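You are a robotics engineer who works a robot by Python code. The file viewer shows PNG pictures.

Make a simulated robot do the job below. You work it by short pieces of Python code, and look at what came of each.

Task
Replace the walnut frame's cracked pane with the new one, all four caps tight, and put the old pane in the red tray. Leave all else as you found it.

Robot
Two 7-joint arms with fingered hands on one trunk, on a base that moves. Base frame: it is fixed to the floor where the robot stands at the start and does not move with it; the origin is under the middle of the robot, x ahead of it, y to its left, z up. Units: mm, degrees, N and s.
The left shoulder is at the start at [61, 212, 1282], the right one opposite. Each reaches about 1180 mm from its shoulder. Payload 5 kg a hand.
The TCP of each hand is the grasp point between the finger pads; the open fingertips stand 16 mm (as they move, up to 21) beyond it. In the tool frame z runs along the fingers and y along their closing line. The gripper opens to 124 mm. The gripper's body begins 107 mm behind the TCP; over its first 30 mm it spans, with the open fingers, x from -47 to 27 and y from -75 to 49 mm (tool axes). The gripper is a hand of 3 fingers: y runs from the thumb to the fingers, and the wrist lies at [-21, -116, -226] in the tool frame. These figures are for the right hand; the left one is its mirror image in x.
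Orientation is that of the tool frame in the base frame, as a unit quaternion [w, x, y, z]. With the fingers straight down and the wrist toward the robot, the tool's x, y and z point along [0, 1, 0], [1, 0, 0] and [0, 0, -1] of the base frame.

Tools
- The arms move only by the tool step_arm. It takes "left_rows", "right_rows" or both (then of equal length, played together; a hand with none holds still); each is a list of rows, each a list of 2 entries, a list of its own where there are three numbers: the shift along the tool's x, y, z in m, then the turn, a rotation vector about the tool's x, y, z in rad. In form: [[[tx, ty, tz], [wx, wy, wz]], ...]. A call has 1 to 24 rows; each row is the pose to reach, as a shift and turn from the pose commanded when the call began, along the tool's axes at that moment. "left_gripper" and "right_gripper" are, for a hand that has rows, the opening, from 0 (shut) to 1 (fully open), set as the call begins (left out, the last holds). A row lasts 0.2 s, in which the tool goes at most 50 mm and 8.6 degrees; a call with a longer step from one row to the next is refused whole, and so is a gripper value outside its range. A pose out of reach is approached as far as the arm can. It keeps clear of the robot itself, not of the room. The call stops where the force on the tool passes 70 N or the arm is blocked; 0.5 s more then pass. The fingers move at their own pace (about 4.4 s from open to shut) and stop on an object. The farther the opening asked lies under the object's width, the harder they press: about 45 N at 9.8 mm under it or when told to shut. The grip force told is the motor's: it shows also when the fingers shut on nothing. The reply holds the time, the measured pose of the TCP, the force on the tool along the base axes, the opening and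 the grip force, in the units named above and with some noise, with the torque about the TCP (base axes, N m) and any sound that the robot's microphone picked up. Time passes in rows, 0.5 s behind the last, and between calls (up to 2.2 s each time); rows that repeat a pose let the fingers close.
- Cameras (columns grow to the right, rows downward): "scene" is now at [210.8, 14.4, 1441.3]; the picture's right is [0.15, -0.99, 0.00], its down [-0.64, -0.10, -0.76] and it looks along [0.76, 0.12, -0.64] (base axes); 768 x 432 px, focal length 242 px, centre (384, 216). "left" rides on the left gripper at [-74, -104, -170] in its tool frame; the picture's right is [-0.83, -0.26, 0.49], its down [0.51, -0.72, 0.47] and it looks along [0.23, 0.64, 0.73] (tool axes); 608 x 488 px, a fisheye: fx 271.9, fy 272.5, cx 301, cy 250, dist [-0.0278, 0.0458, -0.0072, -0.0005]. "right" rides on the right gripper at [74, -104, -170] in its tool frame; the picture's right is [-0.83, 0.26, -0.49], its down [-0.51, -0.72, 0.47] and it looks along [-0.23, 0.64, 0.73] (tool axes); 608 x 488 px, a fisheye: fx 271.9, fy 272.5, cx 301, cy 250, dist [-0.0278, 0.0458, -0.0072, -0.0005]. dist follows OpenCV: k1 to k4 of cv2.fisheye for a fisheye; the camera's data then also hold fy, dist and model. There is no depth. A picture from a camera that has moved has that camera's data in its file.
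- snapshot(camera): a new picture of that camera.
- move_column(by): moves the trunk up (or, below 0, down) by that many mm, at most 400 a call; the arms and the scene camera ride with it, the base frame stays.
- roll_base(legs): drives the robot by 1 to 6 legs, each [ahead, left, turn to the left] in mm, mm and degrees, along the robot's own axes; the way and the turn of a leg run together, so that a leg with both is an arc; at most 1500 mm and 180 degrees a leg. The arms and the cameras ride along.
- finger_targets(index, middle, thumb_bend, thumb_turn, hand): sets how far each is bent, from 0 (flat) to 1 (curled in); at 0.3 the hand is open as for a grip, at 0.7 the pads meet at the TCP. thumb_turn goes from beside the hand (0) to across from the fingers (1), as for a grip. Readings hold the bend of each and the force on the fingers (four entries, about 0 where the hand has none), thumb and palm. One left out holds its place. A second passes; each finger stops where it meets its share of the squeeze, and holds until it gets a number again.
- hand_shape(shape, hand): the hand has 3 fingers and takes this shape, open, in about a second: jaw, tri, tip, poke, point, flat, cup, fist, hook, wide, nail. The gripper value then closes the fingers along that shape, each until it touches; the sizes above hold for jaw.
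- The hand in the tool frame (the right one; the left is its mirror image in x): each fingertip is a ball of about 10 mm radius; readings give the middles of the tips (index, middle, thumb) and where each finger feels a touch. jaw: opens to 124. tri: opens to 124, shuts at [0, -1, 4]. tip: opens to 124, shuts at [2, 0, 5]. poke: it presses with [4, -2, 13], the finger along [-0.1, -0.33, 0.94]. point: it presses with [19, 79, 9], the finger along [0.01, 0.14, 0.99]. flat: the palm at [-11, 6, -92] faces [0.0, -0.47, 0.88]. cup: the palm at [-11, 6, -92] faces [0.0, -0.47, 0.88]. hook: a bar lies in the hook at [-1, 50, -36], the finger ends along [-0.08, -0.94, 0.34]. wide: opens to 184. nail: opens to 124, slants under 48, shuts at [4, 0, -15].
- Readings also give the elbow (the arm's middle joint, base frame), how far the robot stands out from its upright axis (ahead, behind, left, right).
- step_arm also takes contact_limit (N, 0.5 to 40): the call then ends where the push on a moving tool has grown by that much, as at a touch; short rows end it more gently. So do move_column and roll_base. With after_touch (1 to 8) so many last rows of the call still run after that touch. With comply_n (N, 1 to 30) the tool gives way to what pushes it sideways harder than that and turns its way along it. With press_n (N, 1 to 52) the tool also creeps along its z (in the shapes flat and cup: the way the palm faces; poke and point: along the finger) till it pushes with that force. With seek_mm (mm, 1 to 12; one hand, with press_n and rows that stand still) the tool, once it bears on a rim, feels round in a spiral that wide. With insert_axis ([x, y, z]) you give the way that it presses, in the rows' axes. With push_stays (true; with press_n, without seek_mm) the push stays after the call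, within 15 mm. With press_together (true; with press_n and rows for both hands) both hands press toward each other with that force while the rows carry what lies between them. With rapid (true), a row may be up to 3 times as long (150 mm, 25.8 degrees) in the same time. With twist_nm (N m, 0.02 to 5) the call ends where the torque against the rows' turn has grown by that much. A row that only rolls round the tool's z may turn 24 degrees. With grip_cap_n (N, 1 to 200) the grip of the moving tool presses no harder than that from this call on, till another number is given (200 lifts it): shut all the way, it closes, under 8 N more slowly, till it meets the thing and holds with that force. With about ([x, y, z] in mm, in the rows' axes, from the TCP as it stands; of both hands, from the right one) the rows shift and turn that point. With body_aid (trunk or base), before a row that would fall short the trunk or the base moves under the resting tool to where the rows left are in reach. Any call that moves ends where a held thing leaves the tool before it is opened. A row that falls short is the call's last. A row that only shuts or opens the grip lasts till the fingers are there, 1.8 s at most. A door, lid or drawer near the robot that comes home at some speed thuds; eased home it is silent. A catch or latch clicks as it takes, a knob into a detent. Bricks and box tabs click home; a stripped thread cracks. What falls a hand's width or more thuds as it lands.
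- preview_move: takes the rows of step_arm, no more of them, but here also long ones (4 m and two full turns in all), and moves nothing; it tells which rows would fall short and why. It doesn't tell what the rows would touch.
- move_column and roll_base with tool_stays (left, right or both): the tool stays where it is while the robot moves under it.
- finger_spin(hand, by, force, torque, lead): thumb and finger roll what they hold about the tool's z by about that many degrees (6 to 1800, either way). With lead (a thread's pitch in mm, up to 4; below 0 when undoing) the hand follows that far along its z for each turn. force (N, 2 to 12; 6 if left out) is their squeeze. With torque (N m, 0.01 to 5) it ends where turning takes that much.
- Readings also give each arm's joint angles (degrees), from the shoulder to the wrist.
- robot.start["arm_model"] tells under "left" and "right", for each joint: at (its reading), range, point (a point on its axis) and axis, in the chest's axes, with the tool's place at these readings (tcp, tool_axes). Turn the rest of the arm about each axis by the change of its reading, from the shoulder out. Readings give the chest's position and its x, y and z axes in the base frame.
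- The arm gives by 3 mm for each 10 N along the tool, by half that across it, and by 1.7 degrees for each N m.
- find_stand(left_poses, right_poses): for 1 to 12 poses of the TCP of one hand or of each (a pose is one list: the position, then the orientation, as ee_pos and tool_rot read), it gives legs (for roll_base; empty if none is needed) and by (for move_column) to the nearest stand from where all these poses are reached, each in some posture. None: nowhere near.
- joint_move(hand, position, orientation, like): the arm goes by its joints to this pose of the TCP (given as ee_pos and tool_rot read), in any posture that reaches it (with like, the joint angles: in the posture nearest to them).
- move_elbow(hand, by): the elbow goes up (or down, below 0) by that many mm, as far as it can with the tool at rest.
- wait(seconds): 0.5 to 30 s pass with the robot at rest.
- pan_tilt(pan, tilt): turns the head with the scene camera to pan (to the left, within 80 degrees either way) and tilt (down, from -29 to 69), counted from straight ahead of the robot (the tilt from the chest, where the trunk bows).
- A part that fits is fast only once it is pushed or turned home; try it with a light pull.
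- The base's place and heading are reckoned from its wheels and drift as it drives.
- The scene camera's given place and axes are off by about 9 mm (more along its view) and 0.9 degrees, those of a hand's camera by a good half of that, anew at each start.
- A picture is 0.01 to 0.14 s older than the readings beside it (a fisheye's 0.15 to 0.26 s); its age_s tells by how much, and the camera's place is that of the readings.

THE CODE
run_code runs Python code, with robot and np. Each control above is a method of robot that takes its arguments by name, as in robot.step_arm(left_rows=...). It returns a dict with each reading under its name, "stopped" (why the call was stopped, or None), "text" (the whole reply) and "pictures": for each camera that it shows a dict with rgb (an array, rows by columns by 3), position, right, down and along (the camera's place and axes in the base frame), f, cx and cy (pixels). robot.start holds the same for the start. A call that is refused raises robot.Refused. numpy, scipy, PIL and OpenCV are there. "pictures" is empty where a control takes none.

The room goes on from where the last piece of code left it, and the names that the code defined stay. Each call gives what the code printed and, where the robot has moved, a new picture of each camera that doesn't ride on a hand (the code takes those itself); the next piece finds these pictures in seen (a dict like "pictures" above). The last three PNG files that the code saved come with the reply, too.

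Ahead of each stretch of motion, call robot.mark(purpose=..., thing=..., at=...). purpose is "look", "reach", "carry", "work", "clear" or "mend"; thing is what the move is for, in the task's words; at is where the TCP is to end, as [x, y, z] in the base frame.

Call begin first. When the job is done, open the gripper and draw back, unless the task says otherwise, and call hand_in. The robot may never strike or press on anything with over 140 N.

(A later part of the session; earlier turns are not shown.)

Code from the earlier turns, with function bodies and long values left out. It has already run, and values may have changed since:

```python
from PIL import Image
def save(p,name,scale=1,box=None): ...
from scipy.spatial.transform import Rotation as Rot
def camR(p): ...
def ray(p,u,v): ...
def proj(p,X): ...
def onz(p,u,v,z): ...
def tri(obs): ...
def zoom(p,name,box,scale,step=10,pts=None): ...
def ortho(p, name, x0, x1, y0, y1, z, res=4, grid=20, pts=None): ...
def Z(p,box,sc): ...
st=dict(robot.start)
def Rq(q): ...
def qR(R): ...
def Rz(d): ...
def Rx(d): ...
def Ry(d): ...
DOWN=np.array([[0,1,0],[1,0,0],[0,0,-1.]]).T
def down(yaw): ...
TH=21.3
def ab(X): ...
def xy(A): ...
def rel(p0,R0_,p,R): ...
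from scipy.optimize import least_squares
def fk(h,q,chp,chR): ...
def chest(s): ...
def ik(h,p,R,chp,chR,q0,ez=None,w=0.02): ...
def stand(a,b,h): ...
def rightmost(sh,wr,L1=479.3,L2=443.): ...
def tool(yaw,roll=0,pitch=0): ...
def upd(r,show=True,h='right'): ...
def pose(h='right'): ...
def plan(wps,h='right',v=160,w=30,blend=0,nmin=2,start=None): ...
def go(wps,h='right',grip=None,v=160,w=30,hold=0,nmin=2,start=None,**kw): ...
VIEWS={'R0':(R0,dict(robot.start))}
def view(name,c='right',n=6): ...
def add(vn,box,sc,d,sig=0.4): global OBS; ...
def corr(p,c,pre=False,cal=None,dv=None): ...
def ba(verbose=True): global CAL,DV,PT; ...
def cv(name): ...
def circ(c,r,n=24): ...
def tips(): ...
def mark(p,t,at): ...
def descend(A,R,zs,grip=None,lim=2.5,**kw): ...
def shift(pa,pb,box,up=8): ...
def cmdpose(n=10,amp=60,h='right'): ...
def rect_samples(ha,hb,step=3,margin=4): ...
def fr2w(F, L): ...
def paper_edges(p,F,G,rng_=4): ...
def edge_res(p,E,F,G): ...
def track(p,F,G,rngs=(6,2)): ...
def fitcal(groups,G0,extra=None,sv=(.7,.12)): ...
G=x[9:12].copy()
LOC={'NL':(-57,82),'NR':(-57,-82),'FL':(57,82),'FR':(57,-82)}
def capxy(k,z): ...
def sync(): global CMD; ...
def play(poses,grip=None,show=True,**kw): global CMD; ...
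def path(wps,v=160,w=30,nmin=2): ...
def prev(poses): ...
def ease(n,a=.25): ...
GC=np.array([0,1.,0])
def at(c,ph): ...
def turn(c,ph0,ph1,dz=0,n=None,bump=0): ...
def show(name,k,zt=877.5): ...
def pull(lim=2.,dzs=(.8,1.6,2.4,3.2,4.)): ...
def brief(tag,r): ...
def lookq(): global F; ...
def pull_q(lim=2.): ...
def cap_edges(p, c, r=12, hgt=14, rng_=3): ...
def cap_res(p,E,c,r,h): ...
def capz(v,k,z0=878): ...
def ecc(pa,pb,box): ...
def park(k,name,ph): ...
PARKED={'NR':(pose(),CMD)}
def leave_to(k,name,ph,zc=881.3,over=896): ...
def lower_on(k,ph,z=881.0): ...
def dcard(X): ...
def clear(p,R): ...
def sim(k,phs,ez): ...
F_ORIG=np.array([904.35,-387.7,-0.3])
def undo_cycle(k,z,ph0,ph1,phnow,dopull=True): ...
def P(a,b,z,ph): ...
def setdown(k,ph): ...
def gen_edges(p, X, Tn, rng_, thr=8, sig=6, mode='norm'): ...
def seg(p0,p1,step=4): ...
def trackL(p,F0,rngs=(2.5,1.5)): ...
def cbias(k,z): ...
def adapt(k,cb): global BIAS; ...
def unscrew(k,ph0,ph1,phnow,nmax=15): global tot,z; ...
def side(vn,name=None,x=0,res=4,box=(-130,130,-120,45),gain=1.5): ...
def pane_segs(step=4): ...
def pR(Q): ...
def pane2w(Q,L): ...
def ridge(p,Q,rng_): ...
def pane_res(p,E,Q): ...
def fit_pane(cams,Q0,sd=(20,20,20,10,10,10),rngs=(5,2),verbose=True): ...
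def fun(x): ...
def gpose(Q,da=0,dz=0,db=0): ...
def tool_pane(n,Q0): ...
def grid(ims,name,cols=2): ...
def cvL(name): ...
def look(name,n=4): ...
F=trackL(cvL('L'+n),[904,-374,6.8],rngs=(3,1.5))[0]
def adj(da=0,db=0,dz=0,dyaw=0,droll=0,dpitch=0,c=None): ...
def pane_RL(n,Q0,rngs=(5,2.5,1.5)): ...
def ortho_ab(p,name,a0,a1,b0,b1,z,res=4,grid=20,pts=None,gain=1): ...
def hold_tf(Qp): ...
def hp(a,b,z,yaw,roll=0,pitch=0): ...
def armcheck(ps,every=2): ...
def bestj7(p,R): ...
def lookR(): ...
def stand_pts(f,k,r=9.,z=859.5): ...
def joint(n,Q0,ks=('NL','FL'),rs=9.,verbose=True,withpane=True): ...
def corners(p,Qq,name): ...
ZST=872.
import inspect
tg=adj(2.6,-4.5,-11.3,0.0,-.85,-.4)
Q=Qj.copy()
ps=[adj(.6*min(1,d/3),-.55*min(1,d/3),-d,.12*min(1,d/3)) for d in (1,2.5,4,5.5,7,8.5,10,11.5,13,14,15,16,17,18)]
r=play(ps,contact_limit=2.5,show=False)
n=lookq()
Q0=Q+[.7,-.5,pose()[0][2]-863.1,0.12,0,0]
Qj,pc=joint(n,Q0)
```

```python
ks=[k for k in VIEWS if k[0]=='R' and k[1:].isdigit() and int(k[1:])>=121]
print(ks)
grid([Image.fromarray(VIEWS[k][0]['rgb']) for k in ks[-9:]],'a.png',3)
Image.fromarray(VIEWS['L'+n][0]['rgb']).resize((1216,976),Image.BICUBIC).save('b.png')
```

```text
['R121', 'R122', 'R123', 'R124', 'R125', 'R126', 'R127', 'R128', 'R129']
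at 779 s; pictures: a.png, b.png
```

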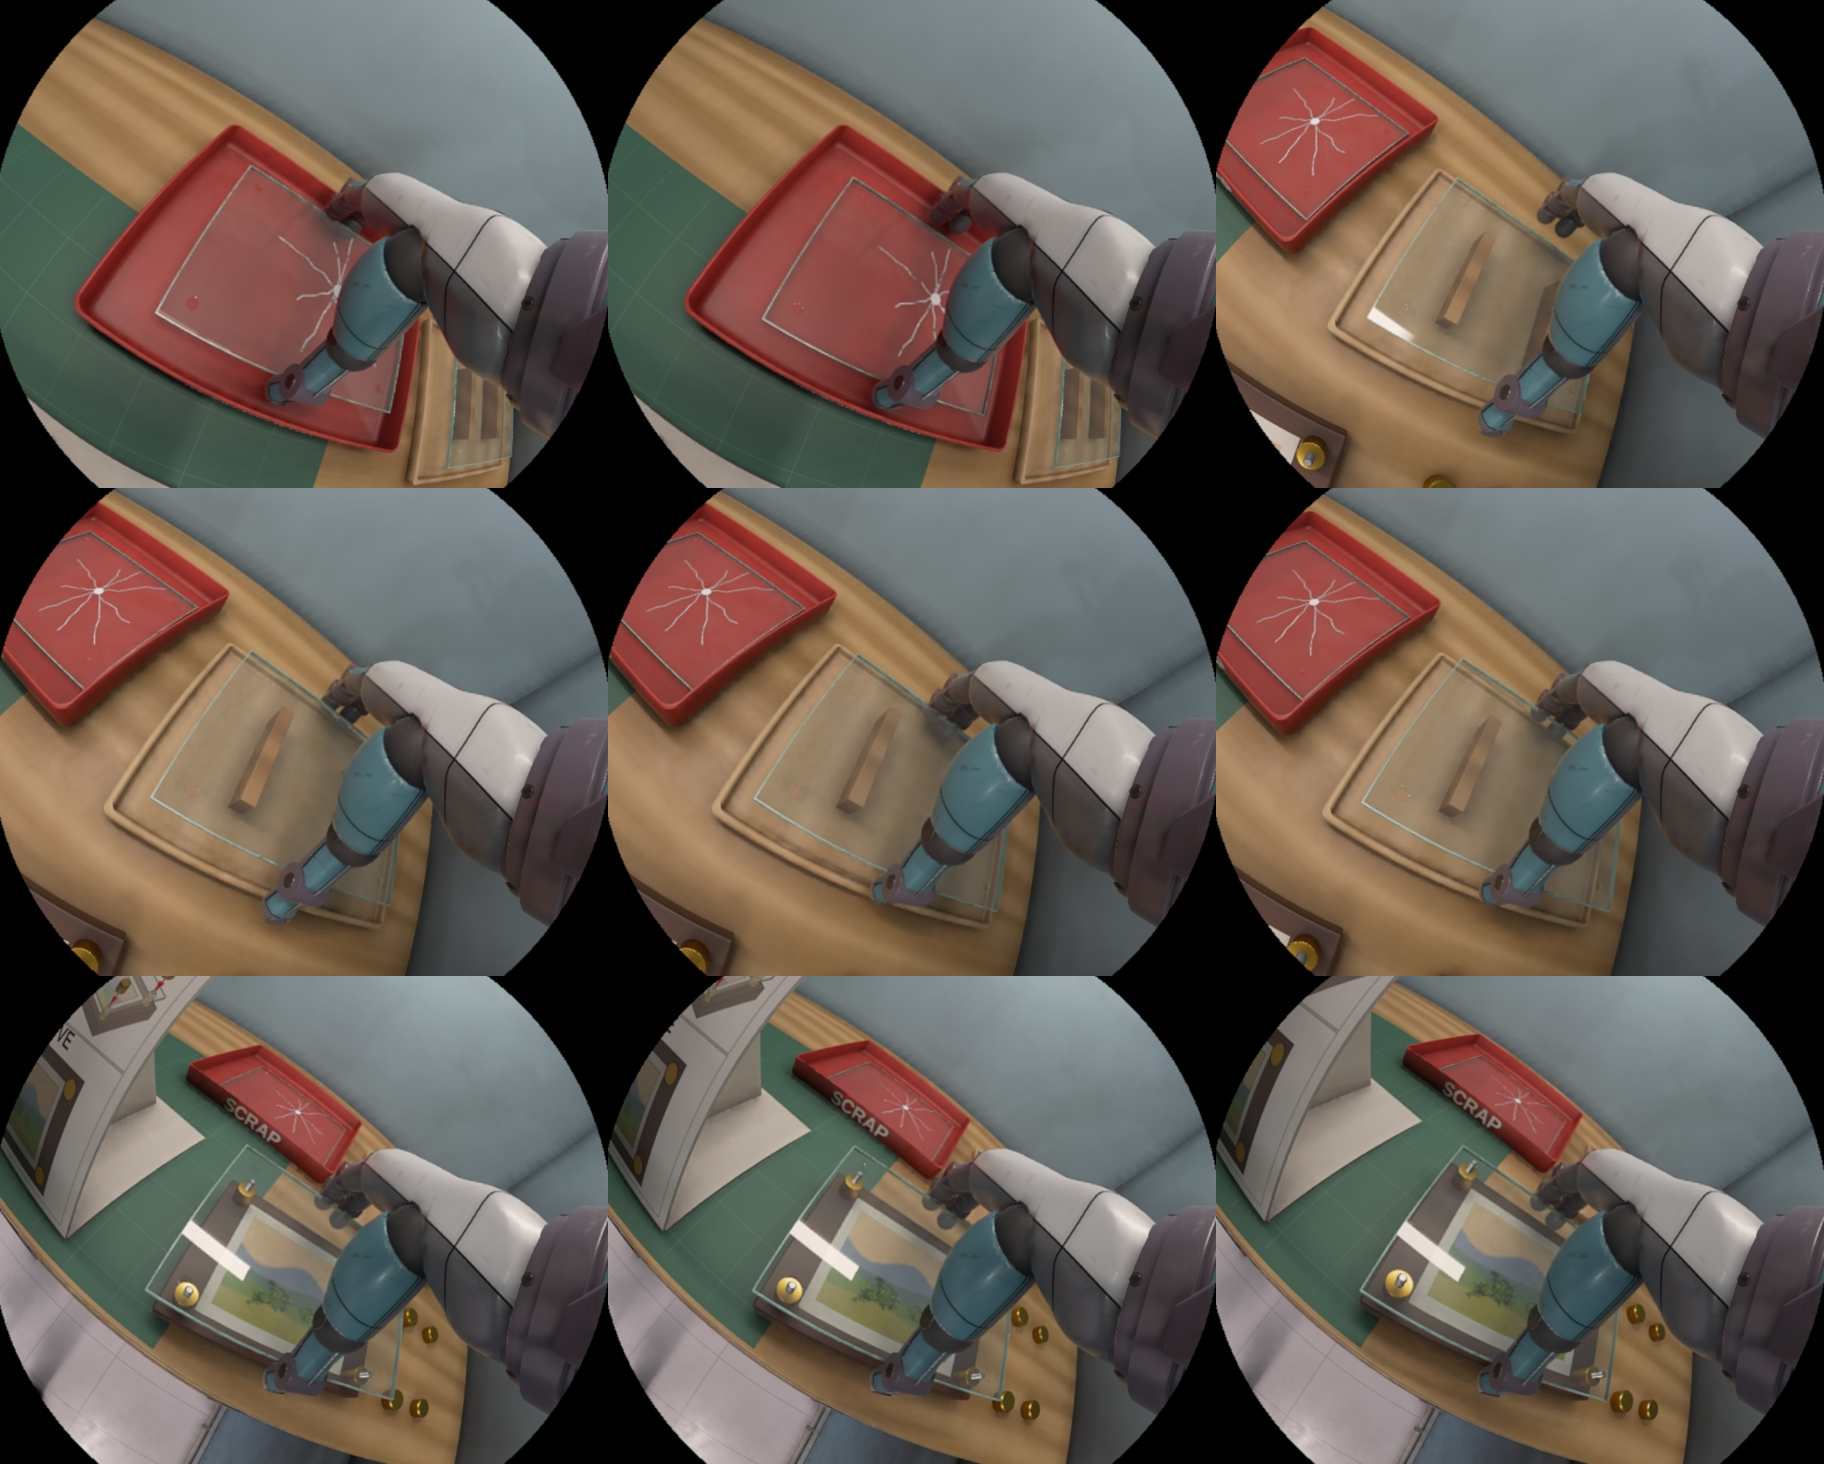

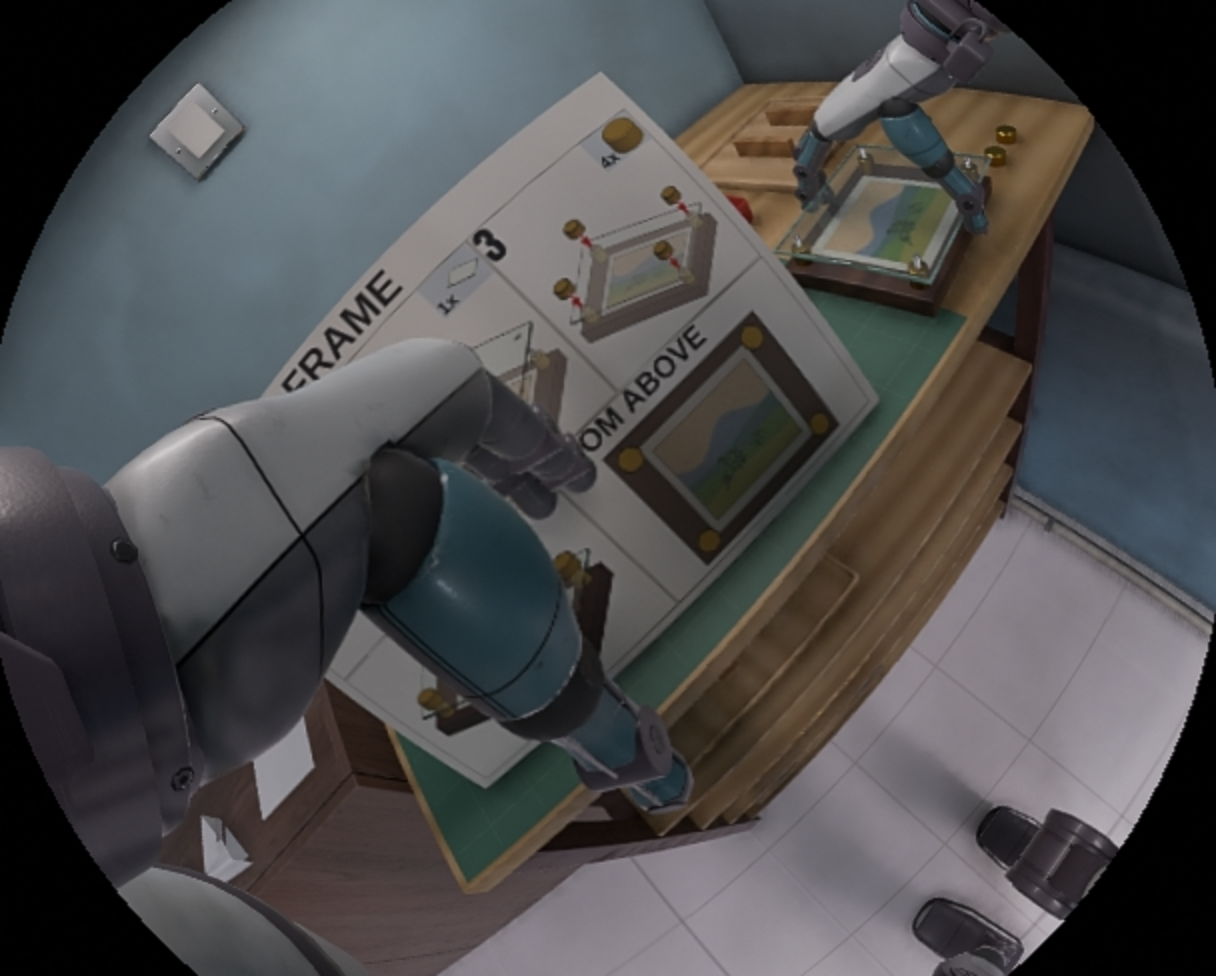

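```python
p,R=CMD
mark('clear','new pane',p+[0,0,70])
r=play([CMD]*3,grip=176/184,show=False); brief('open',r)
print(st['right_fingertips'])
if st['right_gripper_width']>168 and max(st['right_finger forces'])<1:
    r=play(path([(p+[0,0,70],R)],v=110),show=False); brief('up',r)
n=lookq(); Qj,pc=joint(n,Qj)
Image.fromarray(VIEWS['R'+n][0]['rgb']).resize((1216,976),Image.BICUBIC).save('b.png')
print({k:(ab(v[0][0]).round(1),ab(v[1][0]).round(1)) for k,v in PARKED.items()})
```

```text
open - | [ 905.9 -377.7  850.5] ph 6.8 [-1.6 -1.2] F [-0.07, -0.02, -0.06] Tz 0.0 w 176.1 ff [0.0, 0.1, 0.1] tz [] el [ 496. -618. 1326.] 
[[9.3, 96.0, -15.3], [-14.5, 98.1, -13.8], [0.3, -97.7, -16.1]]
  up - | [ 905.2 -376.4  918.9] ph 6.8 [-1.6 -1.2] F [0.3, -0.6, 0.0] Tz 0.03 w 176.1 ff [0.0, 0.0, 0.0] tz [] el [ 472. -616. 1374.] 
130 frame R [ 904.84 -377.      6.88] 123 0.1  L [ 903.19 -373.29    6.92] 183 0.21
cam [-0.21 -0.2  -0.29 -0.03  0.06  0.03] pane [ 904.54 -374.49  860.33    6.83    0.31    0.35] r [ 8.69 -0.06] mad 0.07 
  holes-studs {'NL': array([  1.5,  -1.1, 861.1]), 'NR': array([  1.2,  -1.1, 860.2]), 'FL': array([  1.5,  -1.3, 860.4]), 'FR': array([  1.2,  -1.3, 859.5])}
{'NR': (array([ 861.1, -549.9,  836.6]), array([ 860.2, -550.4,  836. ])), 'FR': (array([ 975.1, -551.4,  837.8]), array([ 974.7, -550.4,  837.9])), 'FL': (array([ 973.8, -602.4,  837.7]), array([ 974.3, -602.9,  837.3])), 'NL': (array([ 865.1, -603.9,  837.6]), array([ 865.4, -604.1,  837.5]))}
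at 783 s; pictures: scene, b.png
```

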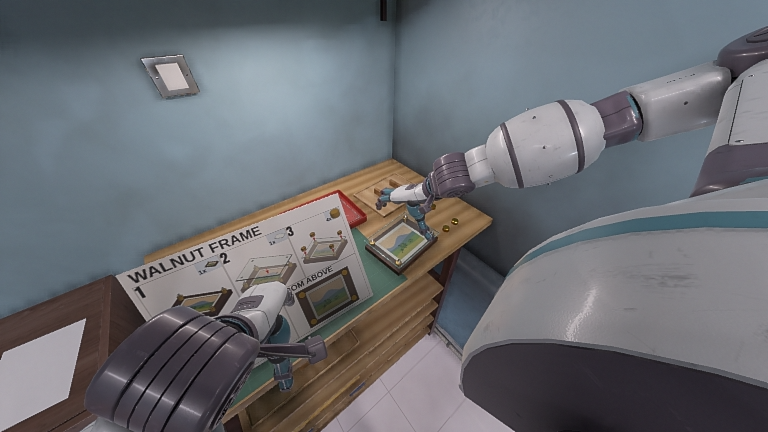

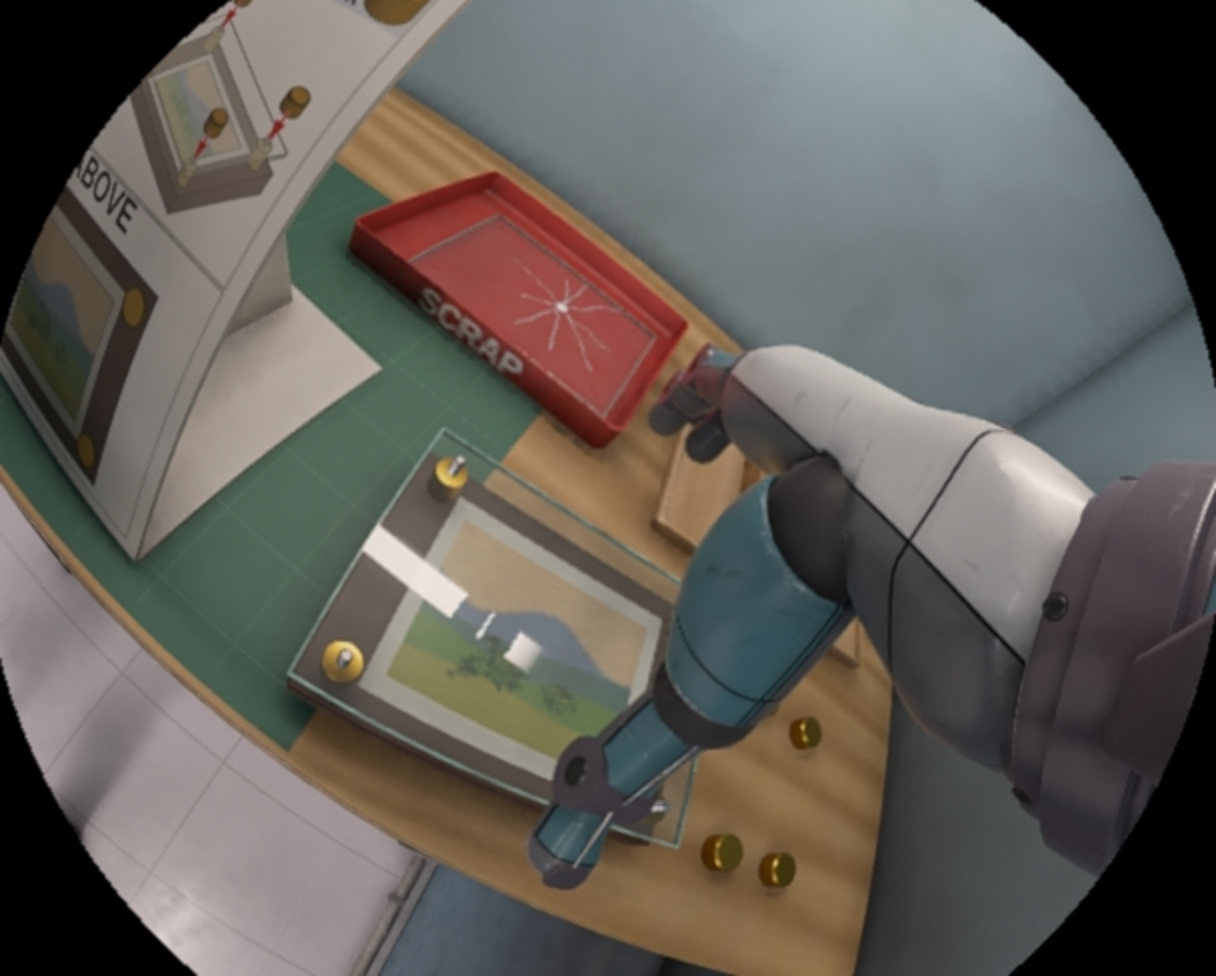

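```python
a,b=ab(PARKED['NR'][0][0])[:2]
mark('reach','near right cap',xy([a,b,838]))
r=upd(robot.hand_shape(shape='tri',hand='right'),False)
ps=path([P(a+6,b+28,912,-8),P(a,b,866,-10)],v=90,w=25)
print(len(ps),prev(ps))
r=play(ps,grip=35/124,grip_cap_n=12,show=False); brief('over',r)
n=lookq()
def capfit(v,c,fixz=True):
    p=cv(v); c=np.array(c,float)
    for rg in (5,3,2):
        E=cap_edges(p,c,rng_=rg)
        s=least_squares(lambda x:cap_res(p,E,c+[x[0],x[1],0],12,14),[0,0],loss='soft_l1',f_scale=.3); c=c+[*s.x,0]
    return c,len(E),np.median(np.abs(s.fun)).round(2)
c,ne,m=capfit('R'+n,xy([a,b,835])); print(ab(c),ne,m)
zoom(cv('R'+n),'a.png',(245,250,385,390),7,pts=tips()+circ(c,12))
```

```text
15 every row is in reach
  over - | [ 860.  -550.6  865.6] ph -10.1 [-0.2  0.1] F [0.6, 0.1, -0.5] Tz -0.01 w 36.0 ff [0.0, 0.1, 0.0] tz [] el [ 427. -611. 1400.] 
131 frame R [ 904.69 -380.14    6.82] 155 0.16  L [ 903.   -373.15    6.75] 183 0.19
[ 860.1  -550.27  835.  ] 59 0.4
at 787 s; pictures: scene, a.png
```

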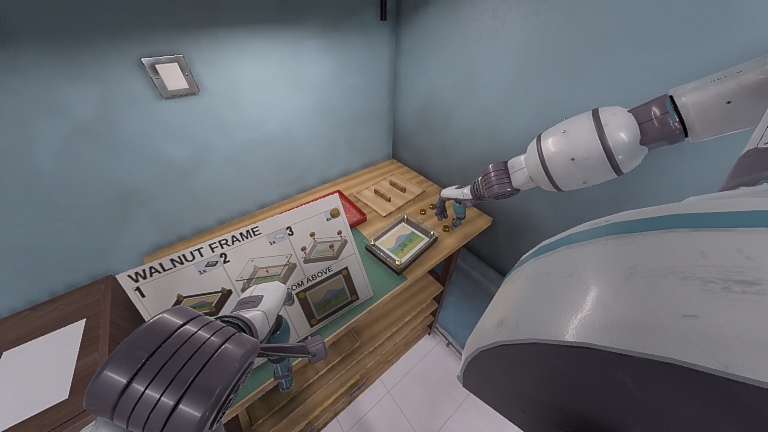

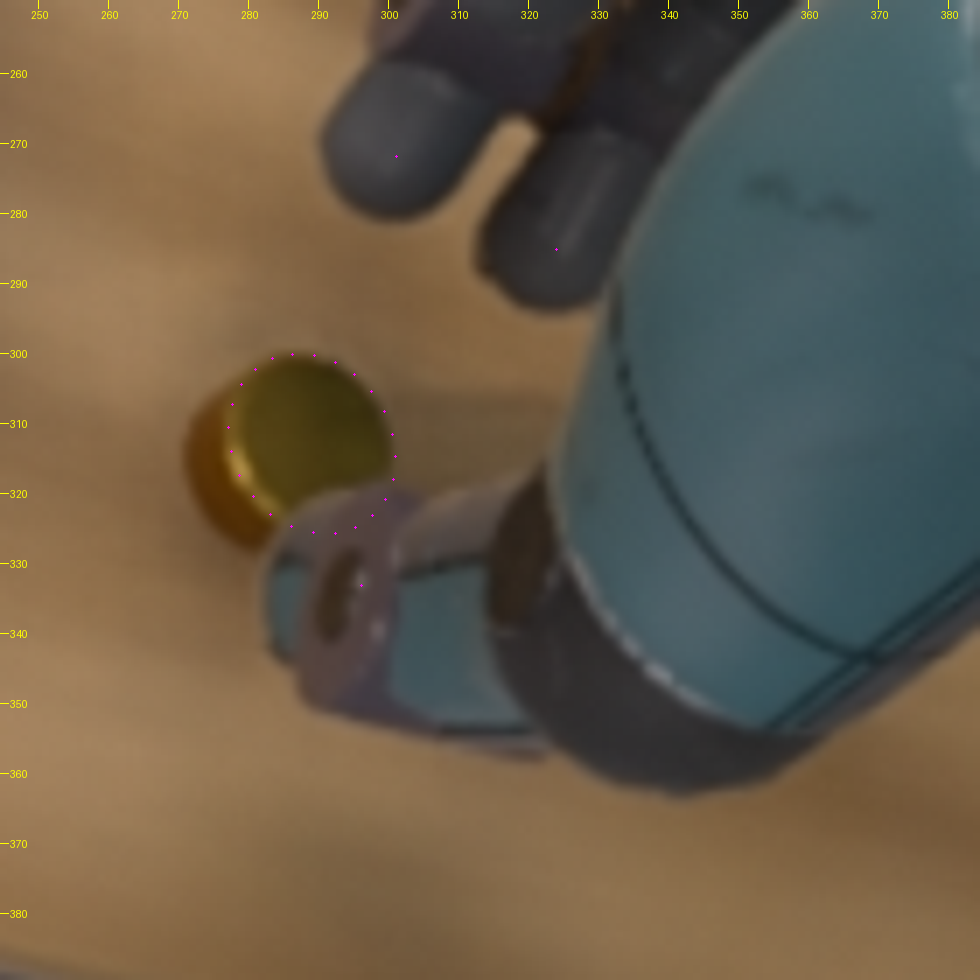

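```python
def pick(c,ph):
    ps=path([at(np.r_[c[:2],837.5],ph)],v=22)
    r=play(ps,contact_limit=2.5,grip=31/124,show=False); brief('down',r)
    r=play([CMD]*2,grip=0,show=False); brief('grip',r); print(st['right_fingertips'],r.get('right_touch'))
    return r
r=pick(c,-10)
n=lookq()
cg,ne,m=capfit('R'+n,np.r_[pose()[0][:2],835]); t,R=pose(); print(ab(cg),ne,m,R.T@(cg-t))
zoom(cv('R'+n),'a.png',(255,250,355,350),8,pts=tips()+circ(cg,12))
```

```text
down - | [ 857.1 -549.7  838.4] ph -10.1 [-0.3  0. ] F [-0.5, 0.3, 0.2] Tz 0.0 w 31.1 ff [0.1, 0.0, 0.0] tz [] el [ 433. -616. 1374.] 
  grip - | [ 857.1 -549.6  838.3] ph -10.1 [-0.3  0. ] F [0.12, 0.03, 0.24] Tz 0.01 w 16.1 ff [5.2, 4.6, 10.4] tz [4.7, 5.0, 3.0] el [ 433. -616. 1374.] 
[[13.0, 17.6, 4.8], [-13.0, 17.5, 5.5], [-0.2, -18.3, 2.5]] [[7.7, 11.7, 4.7], [-8.0, 10.9, 5.0], [0.2, -9.2, 3.0]]
132 frame R [ 905.   -379.54    6.77] 149 0.43  L [ 902.97 -373.32    6.82] 183 0.18
[ 858.92 -549.45  835.  ] 35 0.48 [0.48 1.76 3.3 ]
at 791 s; pictures: scene, a.png
```

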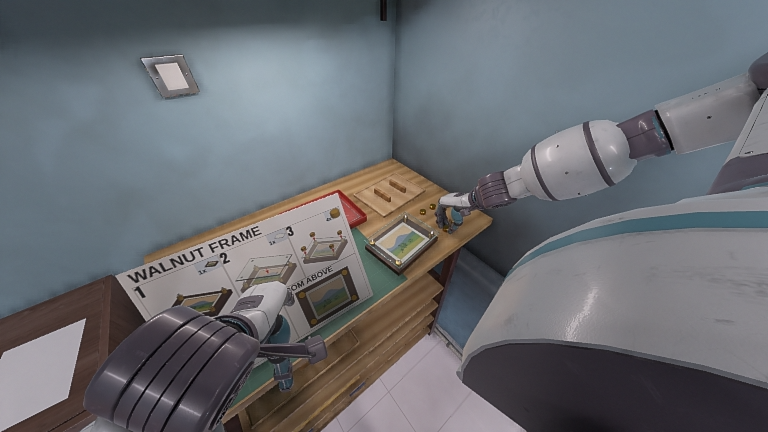

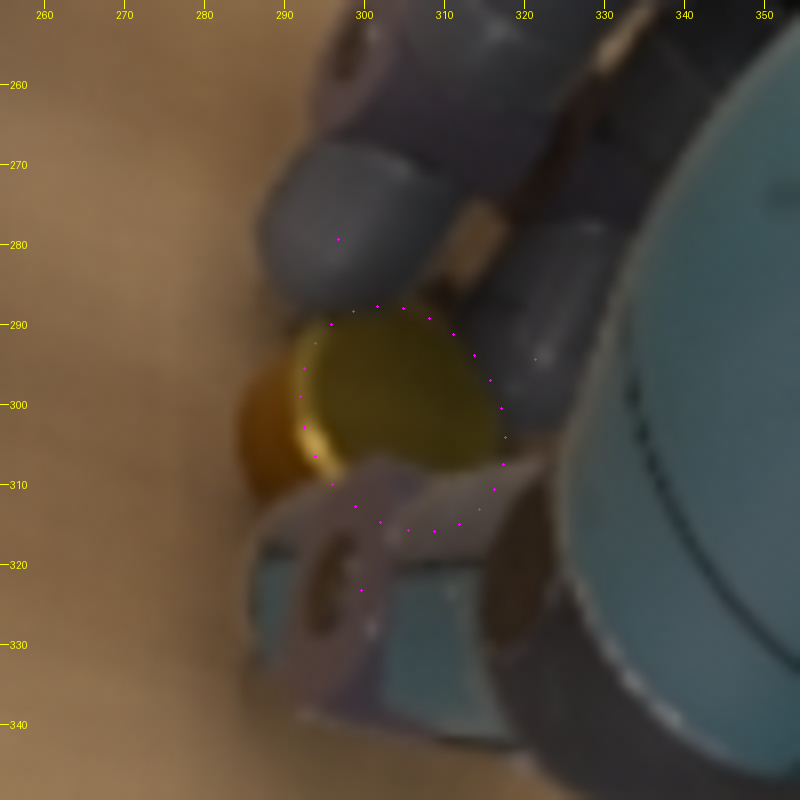

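```python
t,R=pose(); CT=R.T@(cg-t); CT0=CT.copy()
def atc(c,ph): R=down(TH+ph); return (np.array(c)-R@[CT[0],CT[1],0],R)
mark('carry','near right cap',capxy('NR',885))
p,R=CMD; c=capxy('NR',0)
ps=path([(p+[0,0,35],R),atc(np.r_[(p+(c-p)*.25)[:2],906],-5),atc(np.r_[(p+(c-p)*.85)[:2],910],5),atc(capxy('NR',901),8)],v=110,w=30)
r=play(ps,show=False); brief('over',r); print(r.get('right_touch'))
n=lookq()
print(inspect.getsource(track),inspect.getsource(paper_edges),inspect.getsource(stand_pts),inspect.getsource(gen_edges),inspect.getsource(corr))
Image.fromarray(VIEWS['R'+n][0]['rgb']).resize((1216,976),Image.BICUBIC).save('b.png')
```

```text
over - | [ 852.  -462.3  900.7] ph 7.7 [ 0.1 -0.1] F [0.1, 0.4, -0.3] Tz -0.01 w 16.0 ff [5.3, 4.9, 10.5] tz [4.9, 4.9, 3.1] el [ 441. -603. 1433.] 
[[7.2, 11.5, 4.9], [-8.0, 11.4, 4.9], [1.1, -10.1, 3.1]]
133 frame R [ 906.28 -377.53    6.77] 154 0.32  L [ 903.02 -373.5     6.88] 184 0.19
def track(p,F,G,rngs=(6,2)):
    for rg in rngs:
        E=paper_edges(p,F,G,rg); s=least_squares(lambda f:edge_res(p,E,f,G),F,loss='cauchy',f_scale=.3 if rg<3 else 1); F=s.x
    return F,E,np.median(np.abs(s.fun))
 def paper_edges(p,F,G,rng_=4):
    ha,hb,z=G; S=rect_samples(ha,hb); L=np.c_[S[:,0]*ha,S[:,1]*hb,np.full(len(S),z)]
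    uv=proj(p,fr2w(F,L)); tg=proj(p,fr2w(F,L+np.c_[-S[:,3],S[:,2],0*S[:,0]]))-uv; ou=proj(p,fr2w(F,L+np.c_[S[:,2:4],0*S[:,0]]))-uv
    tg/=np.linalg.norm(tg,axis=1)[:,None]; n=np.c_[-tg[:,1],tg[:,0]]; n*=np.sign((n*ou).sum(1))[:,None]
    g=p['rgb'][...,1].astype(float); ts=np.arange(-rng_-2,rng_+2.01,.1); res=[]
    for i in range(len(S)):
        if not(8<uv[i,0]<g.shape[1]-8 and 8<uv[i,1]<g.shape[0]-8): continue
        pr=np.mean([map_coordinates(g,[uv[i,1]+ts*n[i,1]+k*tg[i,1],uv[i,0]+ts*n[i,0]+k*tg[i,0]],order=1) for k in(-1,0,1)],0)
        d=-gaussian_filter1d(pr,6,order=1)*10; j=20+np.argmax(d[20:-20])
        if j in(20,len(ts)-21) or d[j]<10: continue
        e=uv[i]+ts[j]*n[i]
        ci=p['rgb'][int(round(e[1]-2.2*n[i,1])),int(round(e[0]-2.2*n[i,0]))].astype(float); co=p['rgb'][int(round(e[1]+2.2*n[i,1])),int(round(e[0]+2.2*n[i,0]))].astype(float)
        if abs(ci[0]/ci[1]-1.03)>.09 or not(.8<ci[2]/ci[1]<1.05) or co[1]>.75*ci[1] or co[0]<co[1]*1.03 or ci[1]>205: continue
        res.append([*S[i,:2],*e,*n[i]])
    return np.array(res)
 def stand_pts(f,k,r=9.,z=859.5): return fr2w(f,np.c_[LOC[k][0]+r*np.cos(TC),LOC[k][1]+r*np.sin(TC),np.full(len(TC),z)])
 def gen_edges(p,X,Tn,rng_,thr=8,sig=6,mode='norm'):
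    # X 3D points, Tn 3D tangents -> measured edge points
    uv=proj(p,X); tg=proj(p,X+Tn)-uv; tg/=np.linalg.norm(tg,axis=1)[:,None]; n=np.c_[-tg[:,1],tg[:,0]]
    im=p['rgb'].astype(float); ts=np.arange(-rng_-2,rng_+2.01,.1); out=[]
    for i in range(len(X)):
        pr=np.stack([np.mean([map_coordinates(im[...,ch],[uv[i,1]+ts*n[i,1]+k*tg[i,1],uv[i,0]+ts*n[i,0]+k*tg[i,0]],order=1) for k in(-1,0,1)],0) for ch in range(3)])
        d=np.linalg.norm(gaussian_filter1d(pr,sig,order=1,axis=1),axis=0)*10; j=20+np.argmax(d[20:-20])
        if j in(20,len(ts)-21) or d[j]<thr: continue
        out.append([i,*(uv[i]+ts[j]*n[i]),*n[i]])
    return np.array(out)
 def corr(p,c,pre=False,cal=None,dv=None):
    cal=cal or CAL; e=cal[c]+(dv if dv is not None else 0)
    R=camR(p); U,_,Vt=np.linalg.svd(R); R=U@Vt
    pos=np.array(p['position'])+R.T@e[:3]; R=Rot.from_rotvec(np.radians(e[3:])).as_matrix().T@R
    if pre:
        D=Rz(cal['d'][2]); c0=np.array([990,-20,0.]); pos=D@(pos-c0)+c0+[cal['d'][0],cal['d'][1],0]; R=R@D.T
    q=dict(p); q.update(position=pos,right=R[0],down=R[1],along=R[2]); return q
at 793 s; pictures: scene, b.png
```

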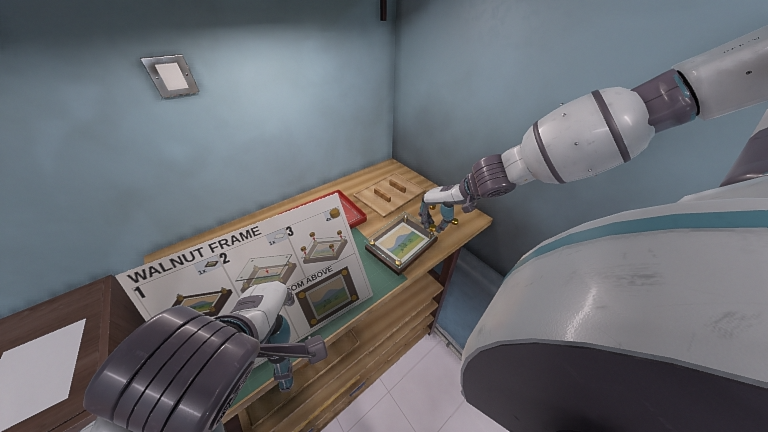

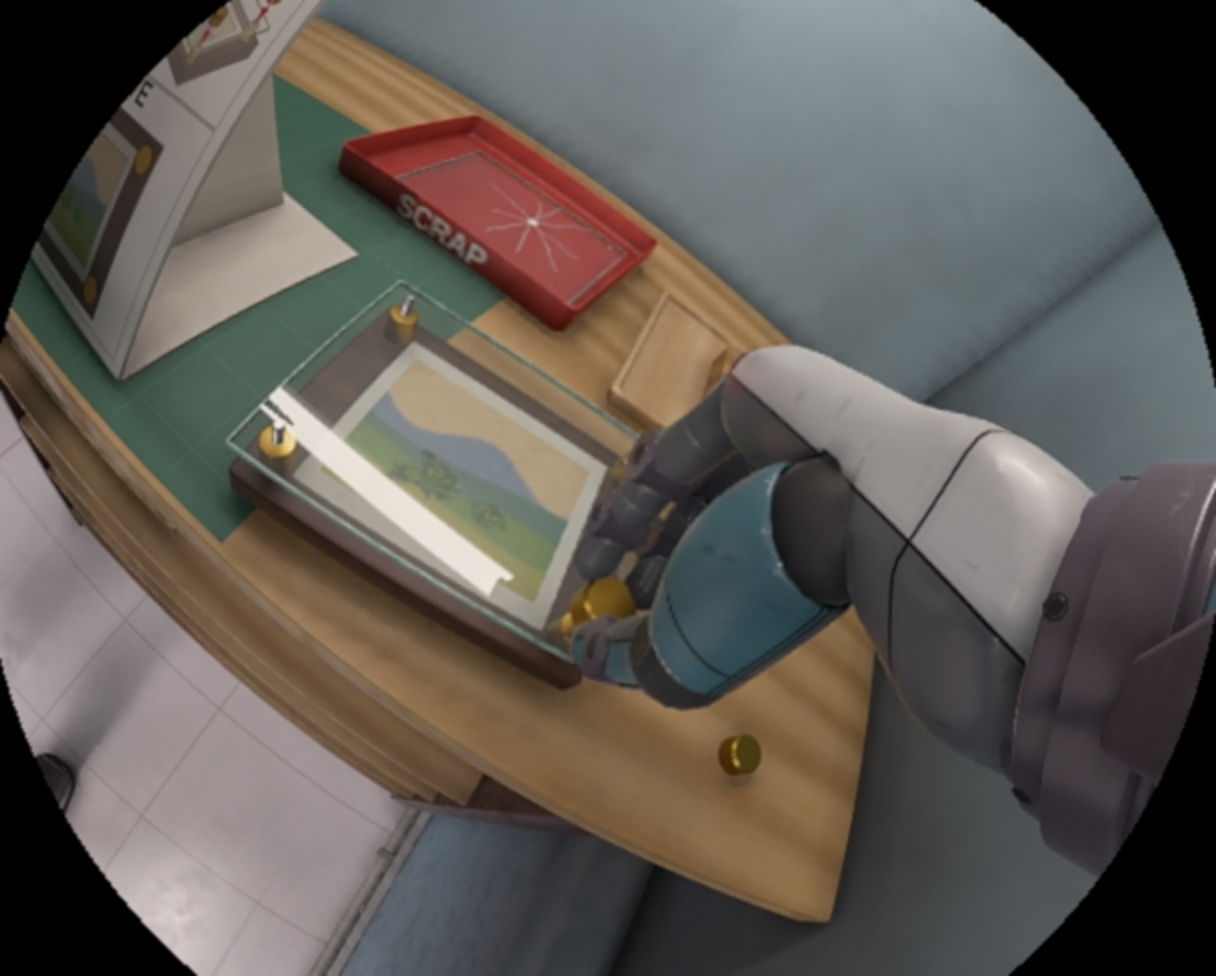

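```python
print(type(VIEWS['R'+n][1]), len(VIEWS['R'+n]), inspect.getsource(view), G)
CAMR=np.array([[-0.83,0.26,-0.49],[-0.51,-0.72,0.47],[-0.23,0.64,0.73]])
t,R=pose(); pc_=cv('R'+n); MOUNT=(R.T@(pc_['position']-t), camR(pc_)@R); print(MOUNT)
def toolof(p):
    R=camR(p).T@MOUNT[1]; return p['position']-R@MOUNT[0],R
def cam_on_frame(name,F0,tilt=.15):
    # camera pose (6 dof) such that the frame lies at F0
    base=dict(cv(name)); fr,E,_=track(base,F0,G,(8,3,2))
    D=Rz(F0[2]-fr[2]); base['position']=D@(base['position']-xy([fr[0],fr[1],0]))+xy([F0[0],F0[1],0])
    for k in ['right','down','along']: base[k]=D@base[k]
    z6={'R':np.zeros(6)}; cam=lambda d:corr(base,'R',False,z6,d); x=np.zeros(6)
    for it in range(2):
        E=paper_edges(cam(x),F0,G,2)
        s=least_squares(lambda x:np.r_[edge_res(cam(x),E,F0,G),np.tile(x/[3,3,3,tilt,tilt,tilt]*.15,16)],x,loss='cauchy',f_scale=.4); x=s.x
    return cam(x),len(E),np.median(np.abs(s.fun[:len(E)]))
def stud_tool(name,k,F0):
    p,ne,m=cam_on_frame(name,F0); t,R=toolof(p); return R.T@(fr2w(F0,[*LOC[k],ZST])-t),ne,round(m,2),p
Fh=F_ORIG.copy() if hasattr(F_ORIG,'copy') else np.array(F_ORIG); HIST={}
for i in range(10,118):
    nm=str(i)
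    if 'R'+nm not in VIEWS or 'L'+nm not in VIEWS: continue
    try:
        Fh=trackL(cvL('L'+nm),Fh)[0]
        t,R=toolof(cv('R'+nm)); k=min(LOC,key=lambda k:np.linalg.norm(fr2w(Fh,[*LOC[k],882])-t))
        if np.linalg.norm(fr2w(Fh,[*LOC[k],882])-t)>14: continue
        ph=Rot.from_matrix(R@DOWN.T).as_euler('ZXY',degrees=True)[0]-TH
        s,ne,m,_=stud_tool('R'+nm,k,Fh); HIST[nm]=(k,ph,s,Fh.copy())
        print(nm,k,round(ph),s.round(1),ne,m,Fh.round(1))
    except Exception as e: print(nm,'err',e)
print('now',stud_tool('R'+n,'NR',F)[:3])
```

```text
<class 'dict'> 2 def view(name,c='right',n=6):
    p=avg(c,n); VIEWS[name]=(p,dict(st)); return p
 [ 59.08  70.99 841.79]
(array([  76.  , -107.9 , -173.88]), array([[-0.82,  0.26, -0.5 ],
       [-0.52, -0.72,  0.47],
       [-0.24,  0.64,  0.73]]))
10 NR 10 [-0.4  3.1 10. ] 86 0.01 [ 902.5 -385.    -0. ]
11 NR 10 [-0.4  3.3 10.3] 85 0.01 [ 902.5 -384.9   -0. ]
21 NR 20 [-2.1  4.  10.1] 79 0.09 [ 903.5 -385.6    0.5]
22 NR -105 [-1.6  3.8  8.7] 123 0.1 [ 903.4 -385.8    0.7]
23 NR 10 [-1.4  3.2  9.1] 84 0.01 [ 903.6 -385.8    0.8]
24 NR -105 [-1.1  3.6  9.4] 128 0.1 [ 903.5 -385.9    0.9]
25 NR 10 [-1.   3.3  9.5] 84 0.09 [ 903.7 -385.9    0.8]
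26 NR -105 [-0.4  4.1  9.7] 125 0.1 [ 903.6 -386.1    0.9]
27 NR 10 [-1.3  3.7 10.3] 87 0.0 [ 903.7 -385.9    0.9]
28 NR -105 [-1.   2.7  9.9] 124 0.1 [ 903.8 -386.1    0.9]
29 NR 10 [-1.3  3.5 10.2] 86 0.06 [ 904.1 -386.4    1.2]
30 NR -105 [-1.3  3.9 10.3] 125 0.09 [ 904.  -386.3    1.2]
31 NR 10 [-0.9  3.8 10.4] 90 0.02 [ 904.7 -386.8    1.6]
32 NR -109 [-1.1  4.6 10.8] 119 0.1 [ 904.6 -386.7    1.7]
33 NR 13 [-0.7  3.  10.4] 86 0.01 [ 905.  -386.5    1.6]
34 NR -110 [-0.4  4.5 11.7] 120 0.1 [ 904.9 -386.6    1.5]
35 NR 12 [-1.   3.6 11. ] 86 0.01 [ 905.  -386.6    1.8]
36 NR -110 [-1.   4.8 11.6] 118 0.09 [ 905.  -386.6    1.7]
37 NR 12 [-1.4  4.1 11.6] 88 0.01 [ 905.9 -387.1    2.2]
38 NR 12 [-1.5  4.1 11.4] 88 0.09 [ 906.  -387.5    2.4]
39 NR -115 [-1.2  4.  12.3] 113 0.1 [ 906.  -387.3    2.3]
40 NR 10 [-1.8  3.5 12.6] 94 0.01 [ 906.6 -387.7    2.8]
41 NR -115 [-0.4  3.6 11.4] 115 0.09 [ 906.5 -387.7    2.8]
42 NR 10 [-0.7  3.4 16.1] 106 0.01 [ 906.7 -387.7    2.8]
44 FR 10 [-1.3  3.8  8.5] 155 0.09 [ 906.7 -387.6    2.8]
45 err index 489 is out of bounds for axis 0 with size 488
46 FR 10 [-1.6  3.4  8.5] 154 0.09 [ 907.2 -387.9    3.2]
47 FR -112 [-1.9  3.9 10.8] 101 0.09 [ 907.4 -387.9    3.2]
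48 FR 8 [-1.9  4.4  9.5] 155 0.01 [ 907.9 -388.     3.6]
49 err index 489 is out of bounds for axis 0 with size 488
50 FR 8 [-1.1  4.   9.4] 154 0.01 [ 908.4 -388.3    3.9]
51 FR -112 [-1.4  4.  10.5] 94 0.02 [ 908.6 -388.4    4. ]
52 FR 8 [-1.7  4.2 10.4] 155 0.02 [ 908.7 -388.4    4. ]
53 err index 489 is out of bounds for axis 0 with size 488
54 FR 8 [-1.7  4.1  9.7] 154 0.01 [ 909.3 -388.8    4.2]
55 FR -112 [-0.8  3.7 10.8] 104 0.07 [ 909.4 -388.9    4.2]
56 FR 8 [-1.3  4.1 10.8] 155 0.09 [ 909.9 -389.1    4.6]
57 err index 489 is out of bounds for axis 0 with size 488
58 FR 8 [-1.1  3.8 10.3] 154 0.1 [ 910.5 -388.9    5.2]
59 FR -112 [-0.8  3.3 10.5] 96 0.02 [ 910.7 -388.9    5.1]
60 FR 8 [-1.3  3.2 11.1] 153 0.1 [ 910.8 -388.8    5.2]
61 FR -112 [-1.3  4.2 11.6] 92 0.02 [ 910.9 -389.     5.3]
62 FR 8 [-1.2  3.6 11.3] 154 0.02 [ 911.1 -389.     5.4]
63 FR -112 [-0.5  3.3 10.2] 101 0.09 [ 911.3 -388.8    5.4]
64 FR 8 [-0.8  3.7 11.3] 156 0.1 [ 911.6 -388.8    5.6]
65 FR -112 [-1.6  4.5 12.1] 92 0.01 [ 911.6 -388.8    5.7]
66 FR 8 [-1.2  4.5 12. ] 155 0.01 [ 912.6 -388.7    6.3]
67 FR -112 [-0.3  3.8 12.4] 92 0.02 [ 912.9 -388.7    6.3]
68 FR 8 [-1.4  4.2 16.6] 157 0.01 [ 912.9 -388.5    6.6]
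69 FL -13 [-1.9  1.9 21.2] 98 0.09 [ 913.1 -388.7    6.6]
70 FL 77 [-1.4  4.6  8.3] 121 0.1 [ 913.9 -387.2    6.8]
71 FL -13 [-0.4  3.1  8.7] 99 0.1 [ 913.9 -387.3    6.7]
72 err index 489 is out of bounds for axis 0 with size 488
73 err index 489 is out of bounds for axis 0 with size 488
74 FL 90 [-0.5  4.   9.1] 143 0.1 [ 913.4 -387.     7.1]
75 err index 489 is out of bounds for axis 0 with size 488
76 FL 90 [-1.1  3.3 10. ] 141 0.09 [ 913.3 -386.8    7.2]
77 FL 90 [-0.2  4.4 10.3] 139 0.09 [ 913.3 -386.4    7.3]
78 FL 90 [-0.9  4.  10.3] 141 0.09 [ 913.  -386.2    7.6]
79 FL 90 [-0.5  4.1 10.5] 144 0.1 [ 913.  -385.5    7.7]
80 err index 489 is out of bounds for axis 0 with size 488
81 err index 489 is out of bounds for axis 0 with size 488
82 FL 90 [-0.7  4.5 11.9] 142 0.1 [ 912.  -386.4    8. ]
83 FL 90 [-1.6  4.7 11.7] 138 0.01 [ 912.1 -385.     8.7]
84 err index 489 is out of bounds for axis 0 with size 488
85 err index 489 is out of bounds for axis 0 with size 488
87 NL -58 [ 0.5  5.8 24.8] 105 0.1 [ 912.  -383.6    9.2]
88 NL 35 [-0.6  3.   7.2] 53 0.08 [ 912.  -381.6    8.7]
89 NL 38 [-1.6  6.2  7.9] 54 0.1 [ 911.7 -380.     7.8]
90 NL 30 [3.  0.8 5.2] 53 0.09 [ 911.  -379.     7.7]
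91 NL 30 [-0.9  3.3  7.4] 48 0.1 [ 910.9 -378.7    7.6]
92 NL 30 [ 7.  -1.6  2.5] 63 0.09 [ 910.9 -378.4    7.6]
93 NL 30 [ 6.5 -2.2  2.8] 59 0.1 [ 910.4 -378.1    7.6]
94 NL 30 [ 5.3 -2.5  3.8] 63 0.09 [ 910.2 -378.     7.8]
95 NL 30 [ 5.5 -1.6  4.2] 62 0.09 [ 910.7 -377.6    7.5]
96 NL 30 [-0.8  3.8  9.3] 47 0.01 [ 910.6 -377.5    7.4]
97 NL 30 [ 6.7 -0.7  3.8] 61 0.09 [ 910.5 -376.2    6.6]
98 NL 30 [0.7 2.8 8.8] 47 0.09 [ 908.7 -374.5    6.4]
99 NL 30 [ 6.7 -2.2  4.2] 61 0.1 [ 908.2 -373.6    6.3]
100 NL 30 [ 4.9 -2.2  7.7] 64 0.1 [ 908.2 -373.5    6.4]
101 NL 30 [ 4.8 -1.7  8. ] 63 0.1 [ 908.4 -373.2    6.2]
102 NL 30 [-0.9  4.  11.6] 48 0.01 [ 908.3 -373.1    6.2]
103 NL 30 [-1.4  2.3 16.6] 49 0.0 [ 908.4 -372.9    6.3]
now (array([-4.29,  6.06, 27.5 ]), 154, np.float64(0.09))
at 793 s; pictures: none, as the robot has not moved
```

```python
def tipc(s):
    T=np.array(s['right_fingertips']); return np.array([(T[0,0]+T[1,0])/2,((T[0,1]+T[1,1])/2+T[2,1])/2])
D_=np.array([np.r_[h[2][:2]-tipc(VIEWS['R'+k][1]),tipc(VIEWS['R'+k][1])] for k,h in HIST.items() if h[0]!='NL' and int(k)>21 and VIEWS['R'+k][1]['right_gripper_width']<20])
print(D_.mean(0),D_.std(0),len(D_),tipc(st)); S0=D_.mean(0)[:2]
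def stud_off(n,k):
    s,ne,m,p=stud_tool('R'+n,k,F); d=s[:2]-S0-tipc(st); print('stud in tool',s.round(1),'off',d.round(1),ne,m); return d,s[2]
d,sz=stud_off(n,'NR')
p,R=CMD
r=play(path([(p+R@[d[0],d[1],sz-21],R)],v=20,nmin=3),contact_limit=2,show=False); brief('near',r)
n=lookq(); d,sz=stud_off(n,'NR')
```

```text
[-1.15  4.83 -0.02 -0.96] [0.51 0.27 0.46 0.46] 32 [-0.05 -0.38]
stud in tool [-4.3  6.1 27.5] off [-3.1  1.6] 154 0.09
  near - | [ 855.9 -466.   894. ] ph 7.7 [ 0.1 -0.1] F [-0.6, 0.0, 0.1] Tz 0.01 w 16.0 ff [6.7, 5.4, 11.2] tz [5.2, 4.2, 3.5] el [ 443. -605. 1430.] 
134 frame R [ 904.2  -378.07    6.75] 153 0.57  L [ 903.04 -373.39    6.88] 184 0.19
stud in tool [-2.8  4.2 22.3] off [-1.5  0.2] 152 0.1
at 794 s; pictures: scene
```

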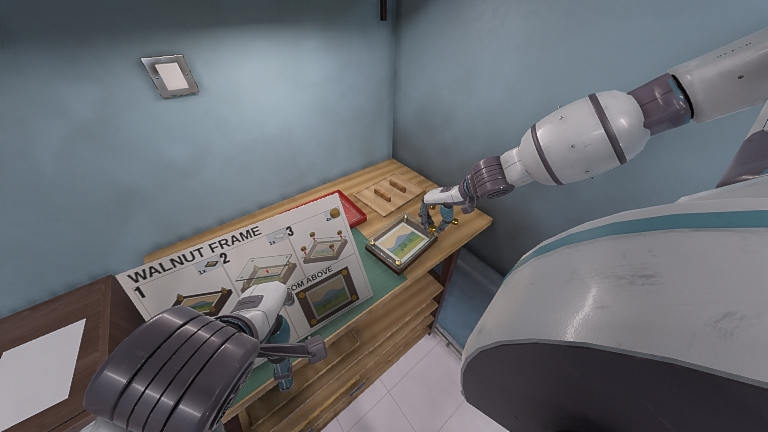

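```python
def set_on(d,sz,lim=2):
    p,R=CMD; D=sz-10.5
    ps=[(p+R@[d[0]*min(1,z/2),d[1]*min(1,z/2),z],R) for z in np.linspace(0,D,int(np.ceil(D))+1)[1:]]
    r=play(ps,contact_limit=lim,show=False); brief('on',r); return r
r=set_on(d,sz); print(r['text'][:300])
n=lookq(); d,sz=stud_off(n,'NR'); show(n,'NR',pose()[0][2]-3.3)
```

```text
on stopped in row 11 (right hand): the force on the tool changed by as much as was asked; the | [ 856.8 -465.8  885. ] ph 7.7 [ 0.1 -0.1] F [-0.3, 1.4, -3.1] Tz -0.01 w 15.7 ff [6.9, 5.4, 11.2] tz [5.0, 4.6, 3.0] el [ 443. -606. 1420.] 
t: 796.7
left_ee_pos: [709.0, 313.4, 984.8]
left_tool_rot: [-0.002, 0.708, 0.706, 0.001]
left_contact_force: [-0.5, -0.7, -0.2]
left_torque: [0.0, 0.0, -0.04]
left_gripper_width: 123.7
left_grasp_force: 0.1
left_shape: jaw
left_bend: [0.3, 0.3, 0.3, 0.97]
left_finger forces: [0.1, 0.0, 0.0, 0.1, 0.1
135 frame R [ 905.34 -376.48    6.9 ] 143 0.06  L [ 903.11 -373.5     6.97] 183 0.19
stud in tool [-0.5  3.8 12.2] off [1.1 0.1] 143 0.01
at 797 s; pictures: scene, v135.png
```

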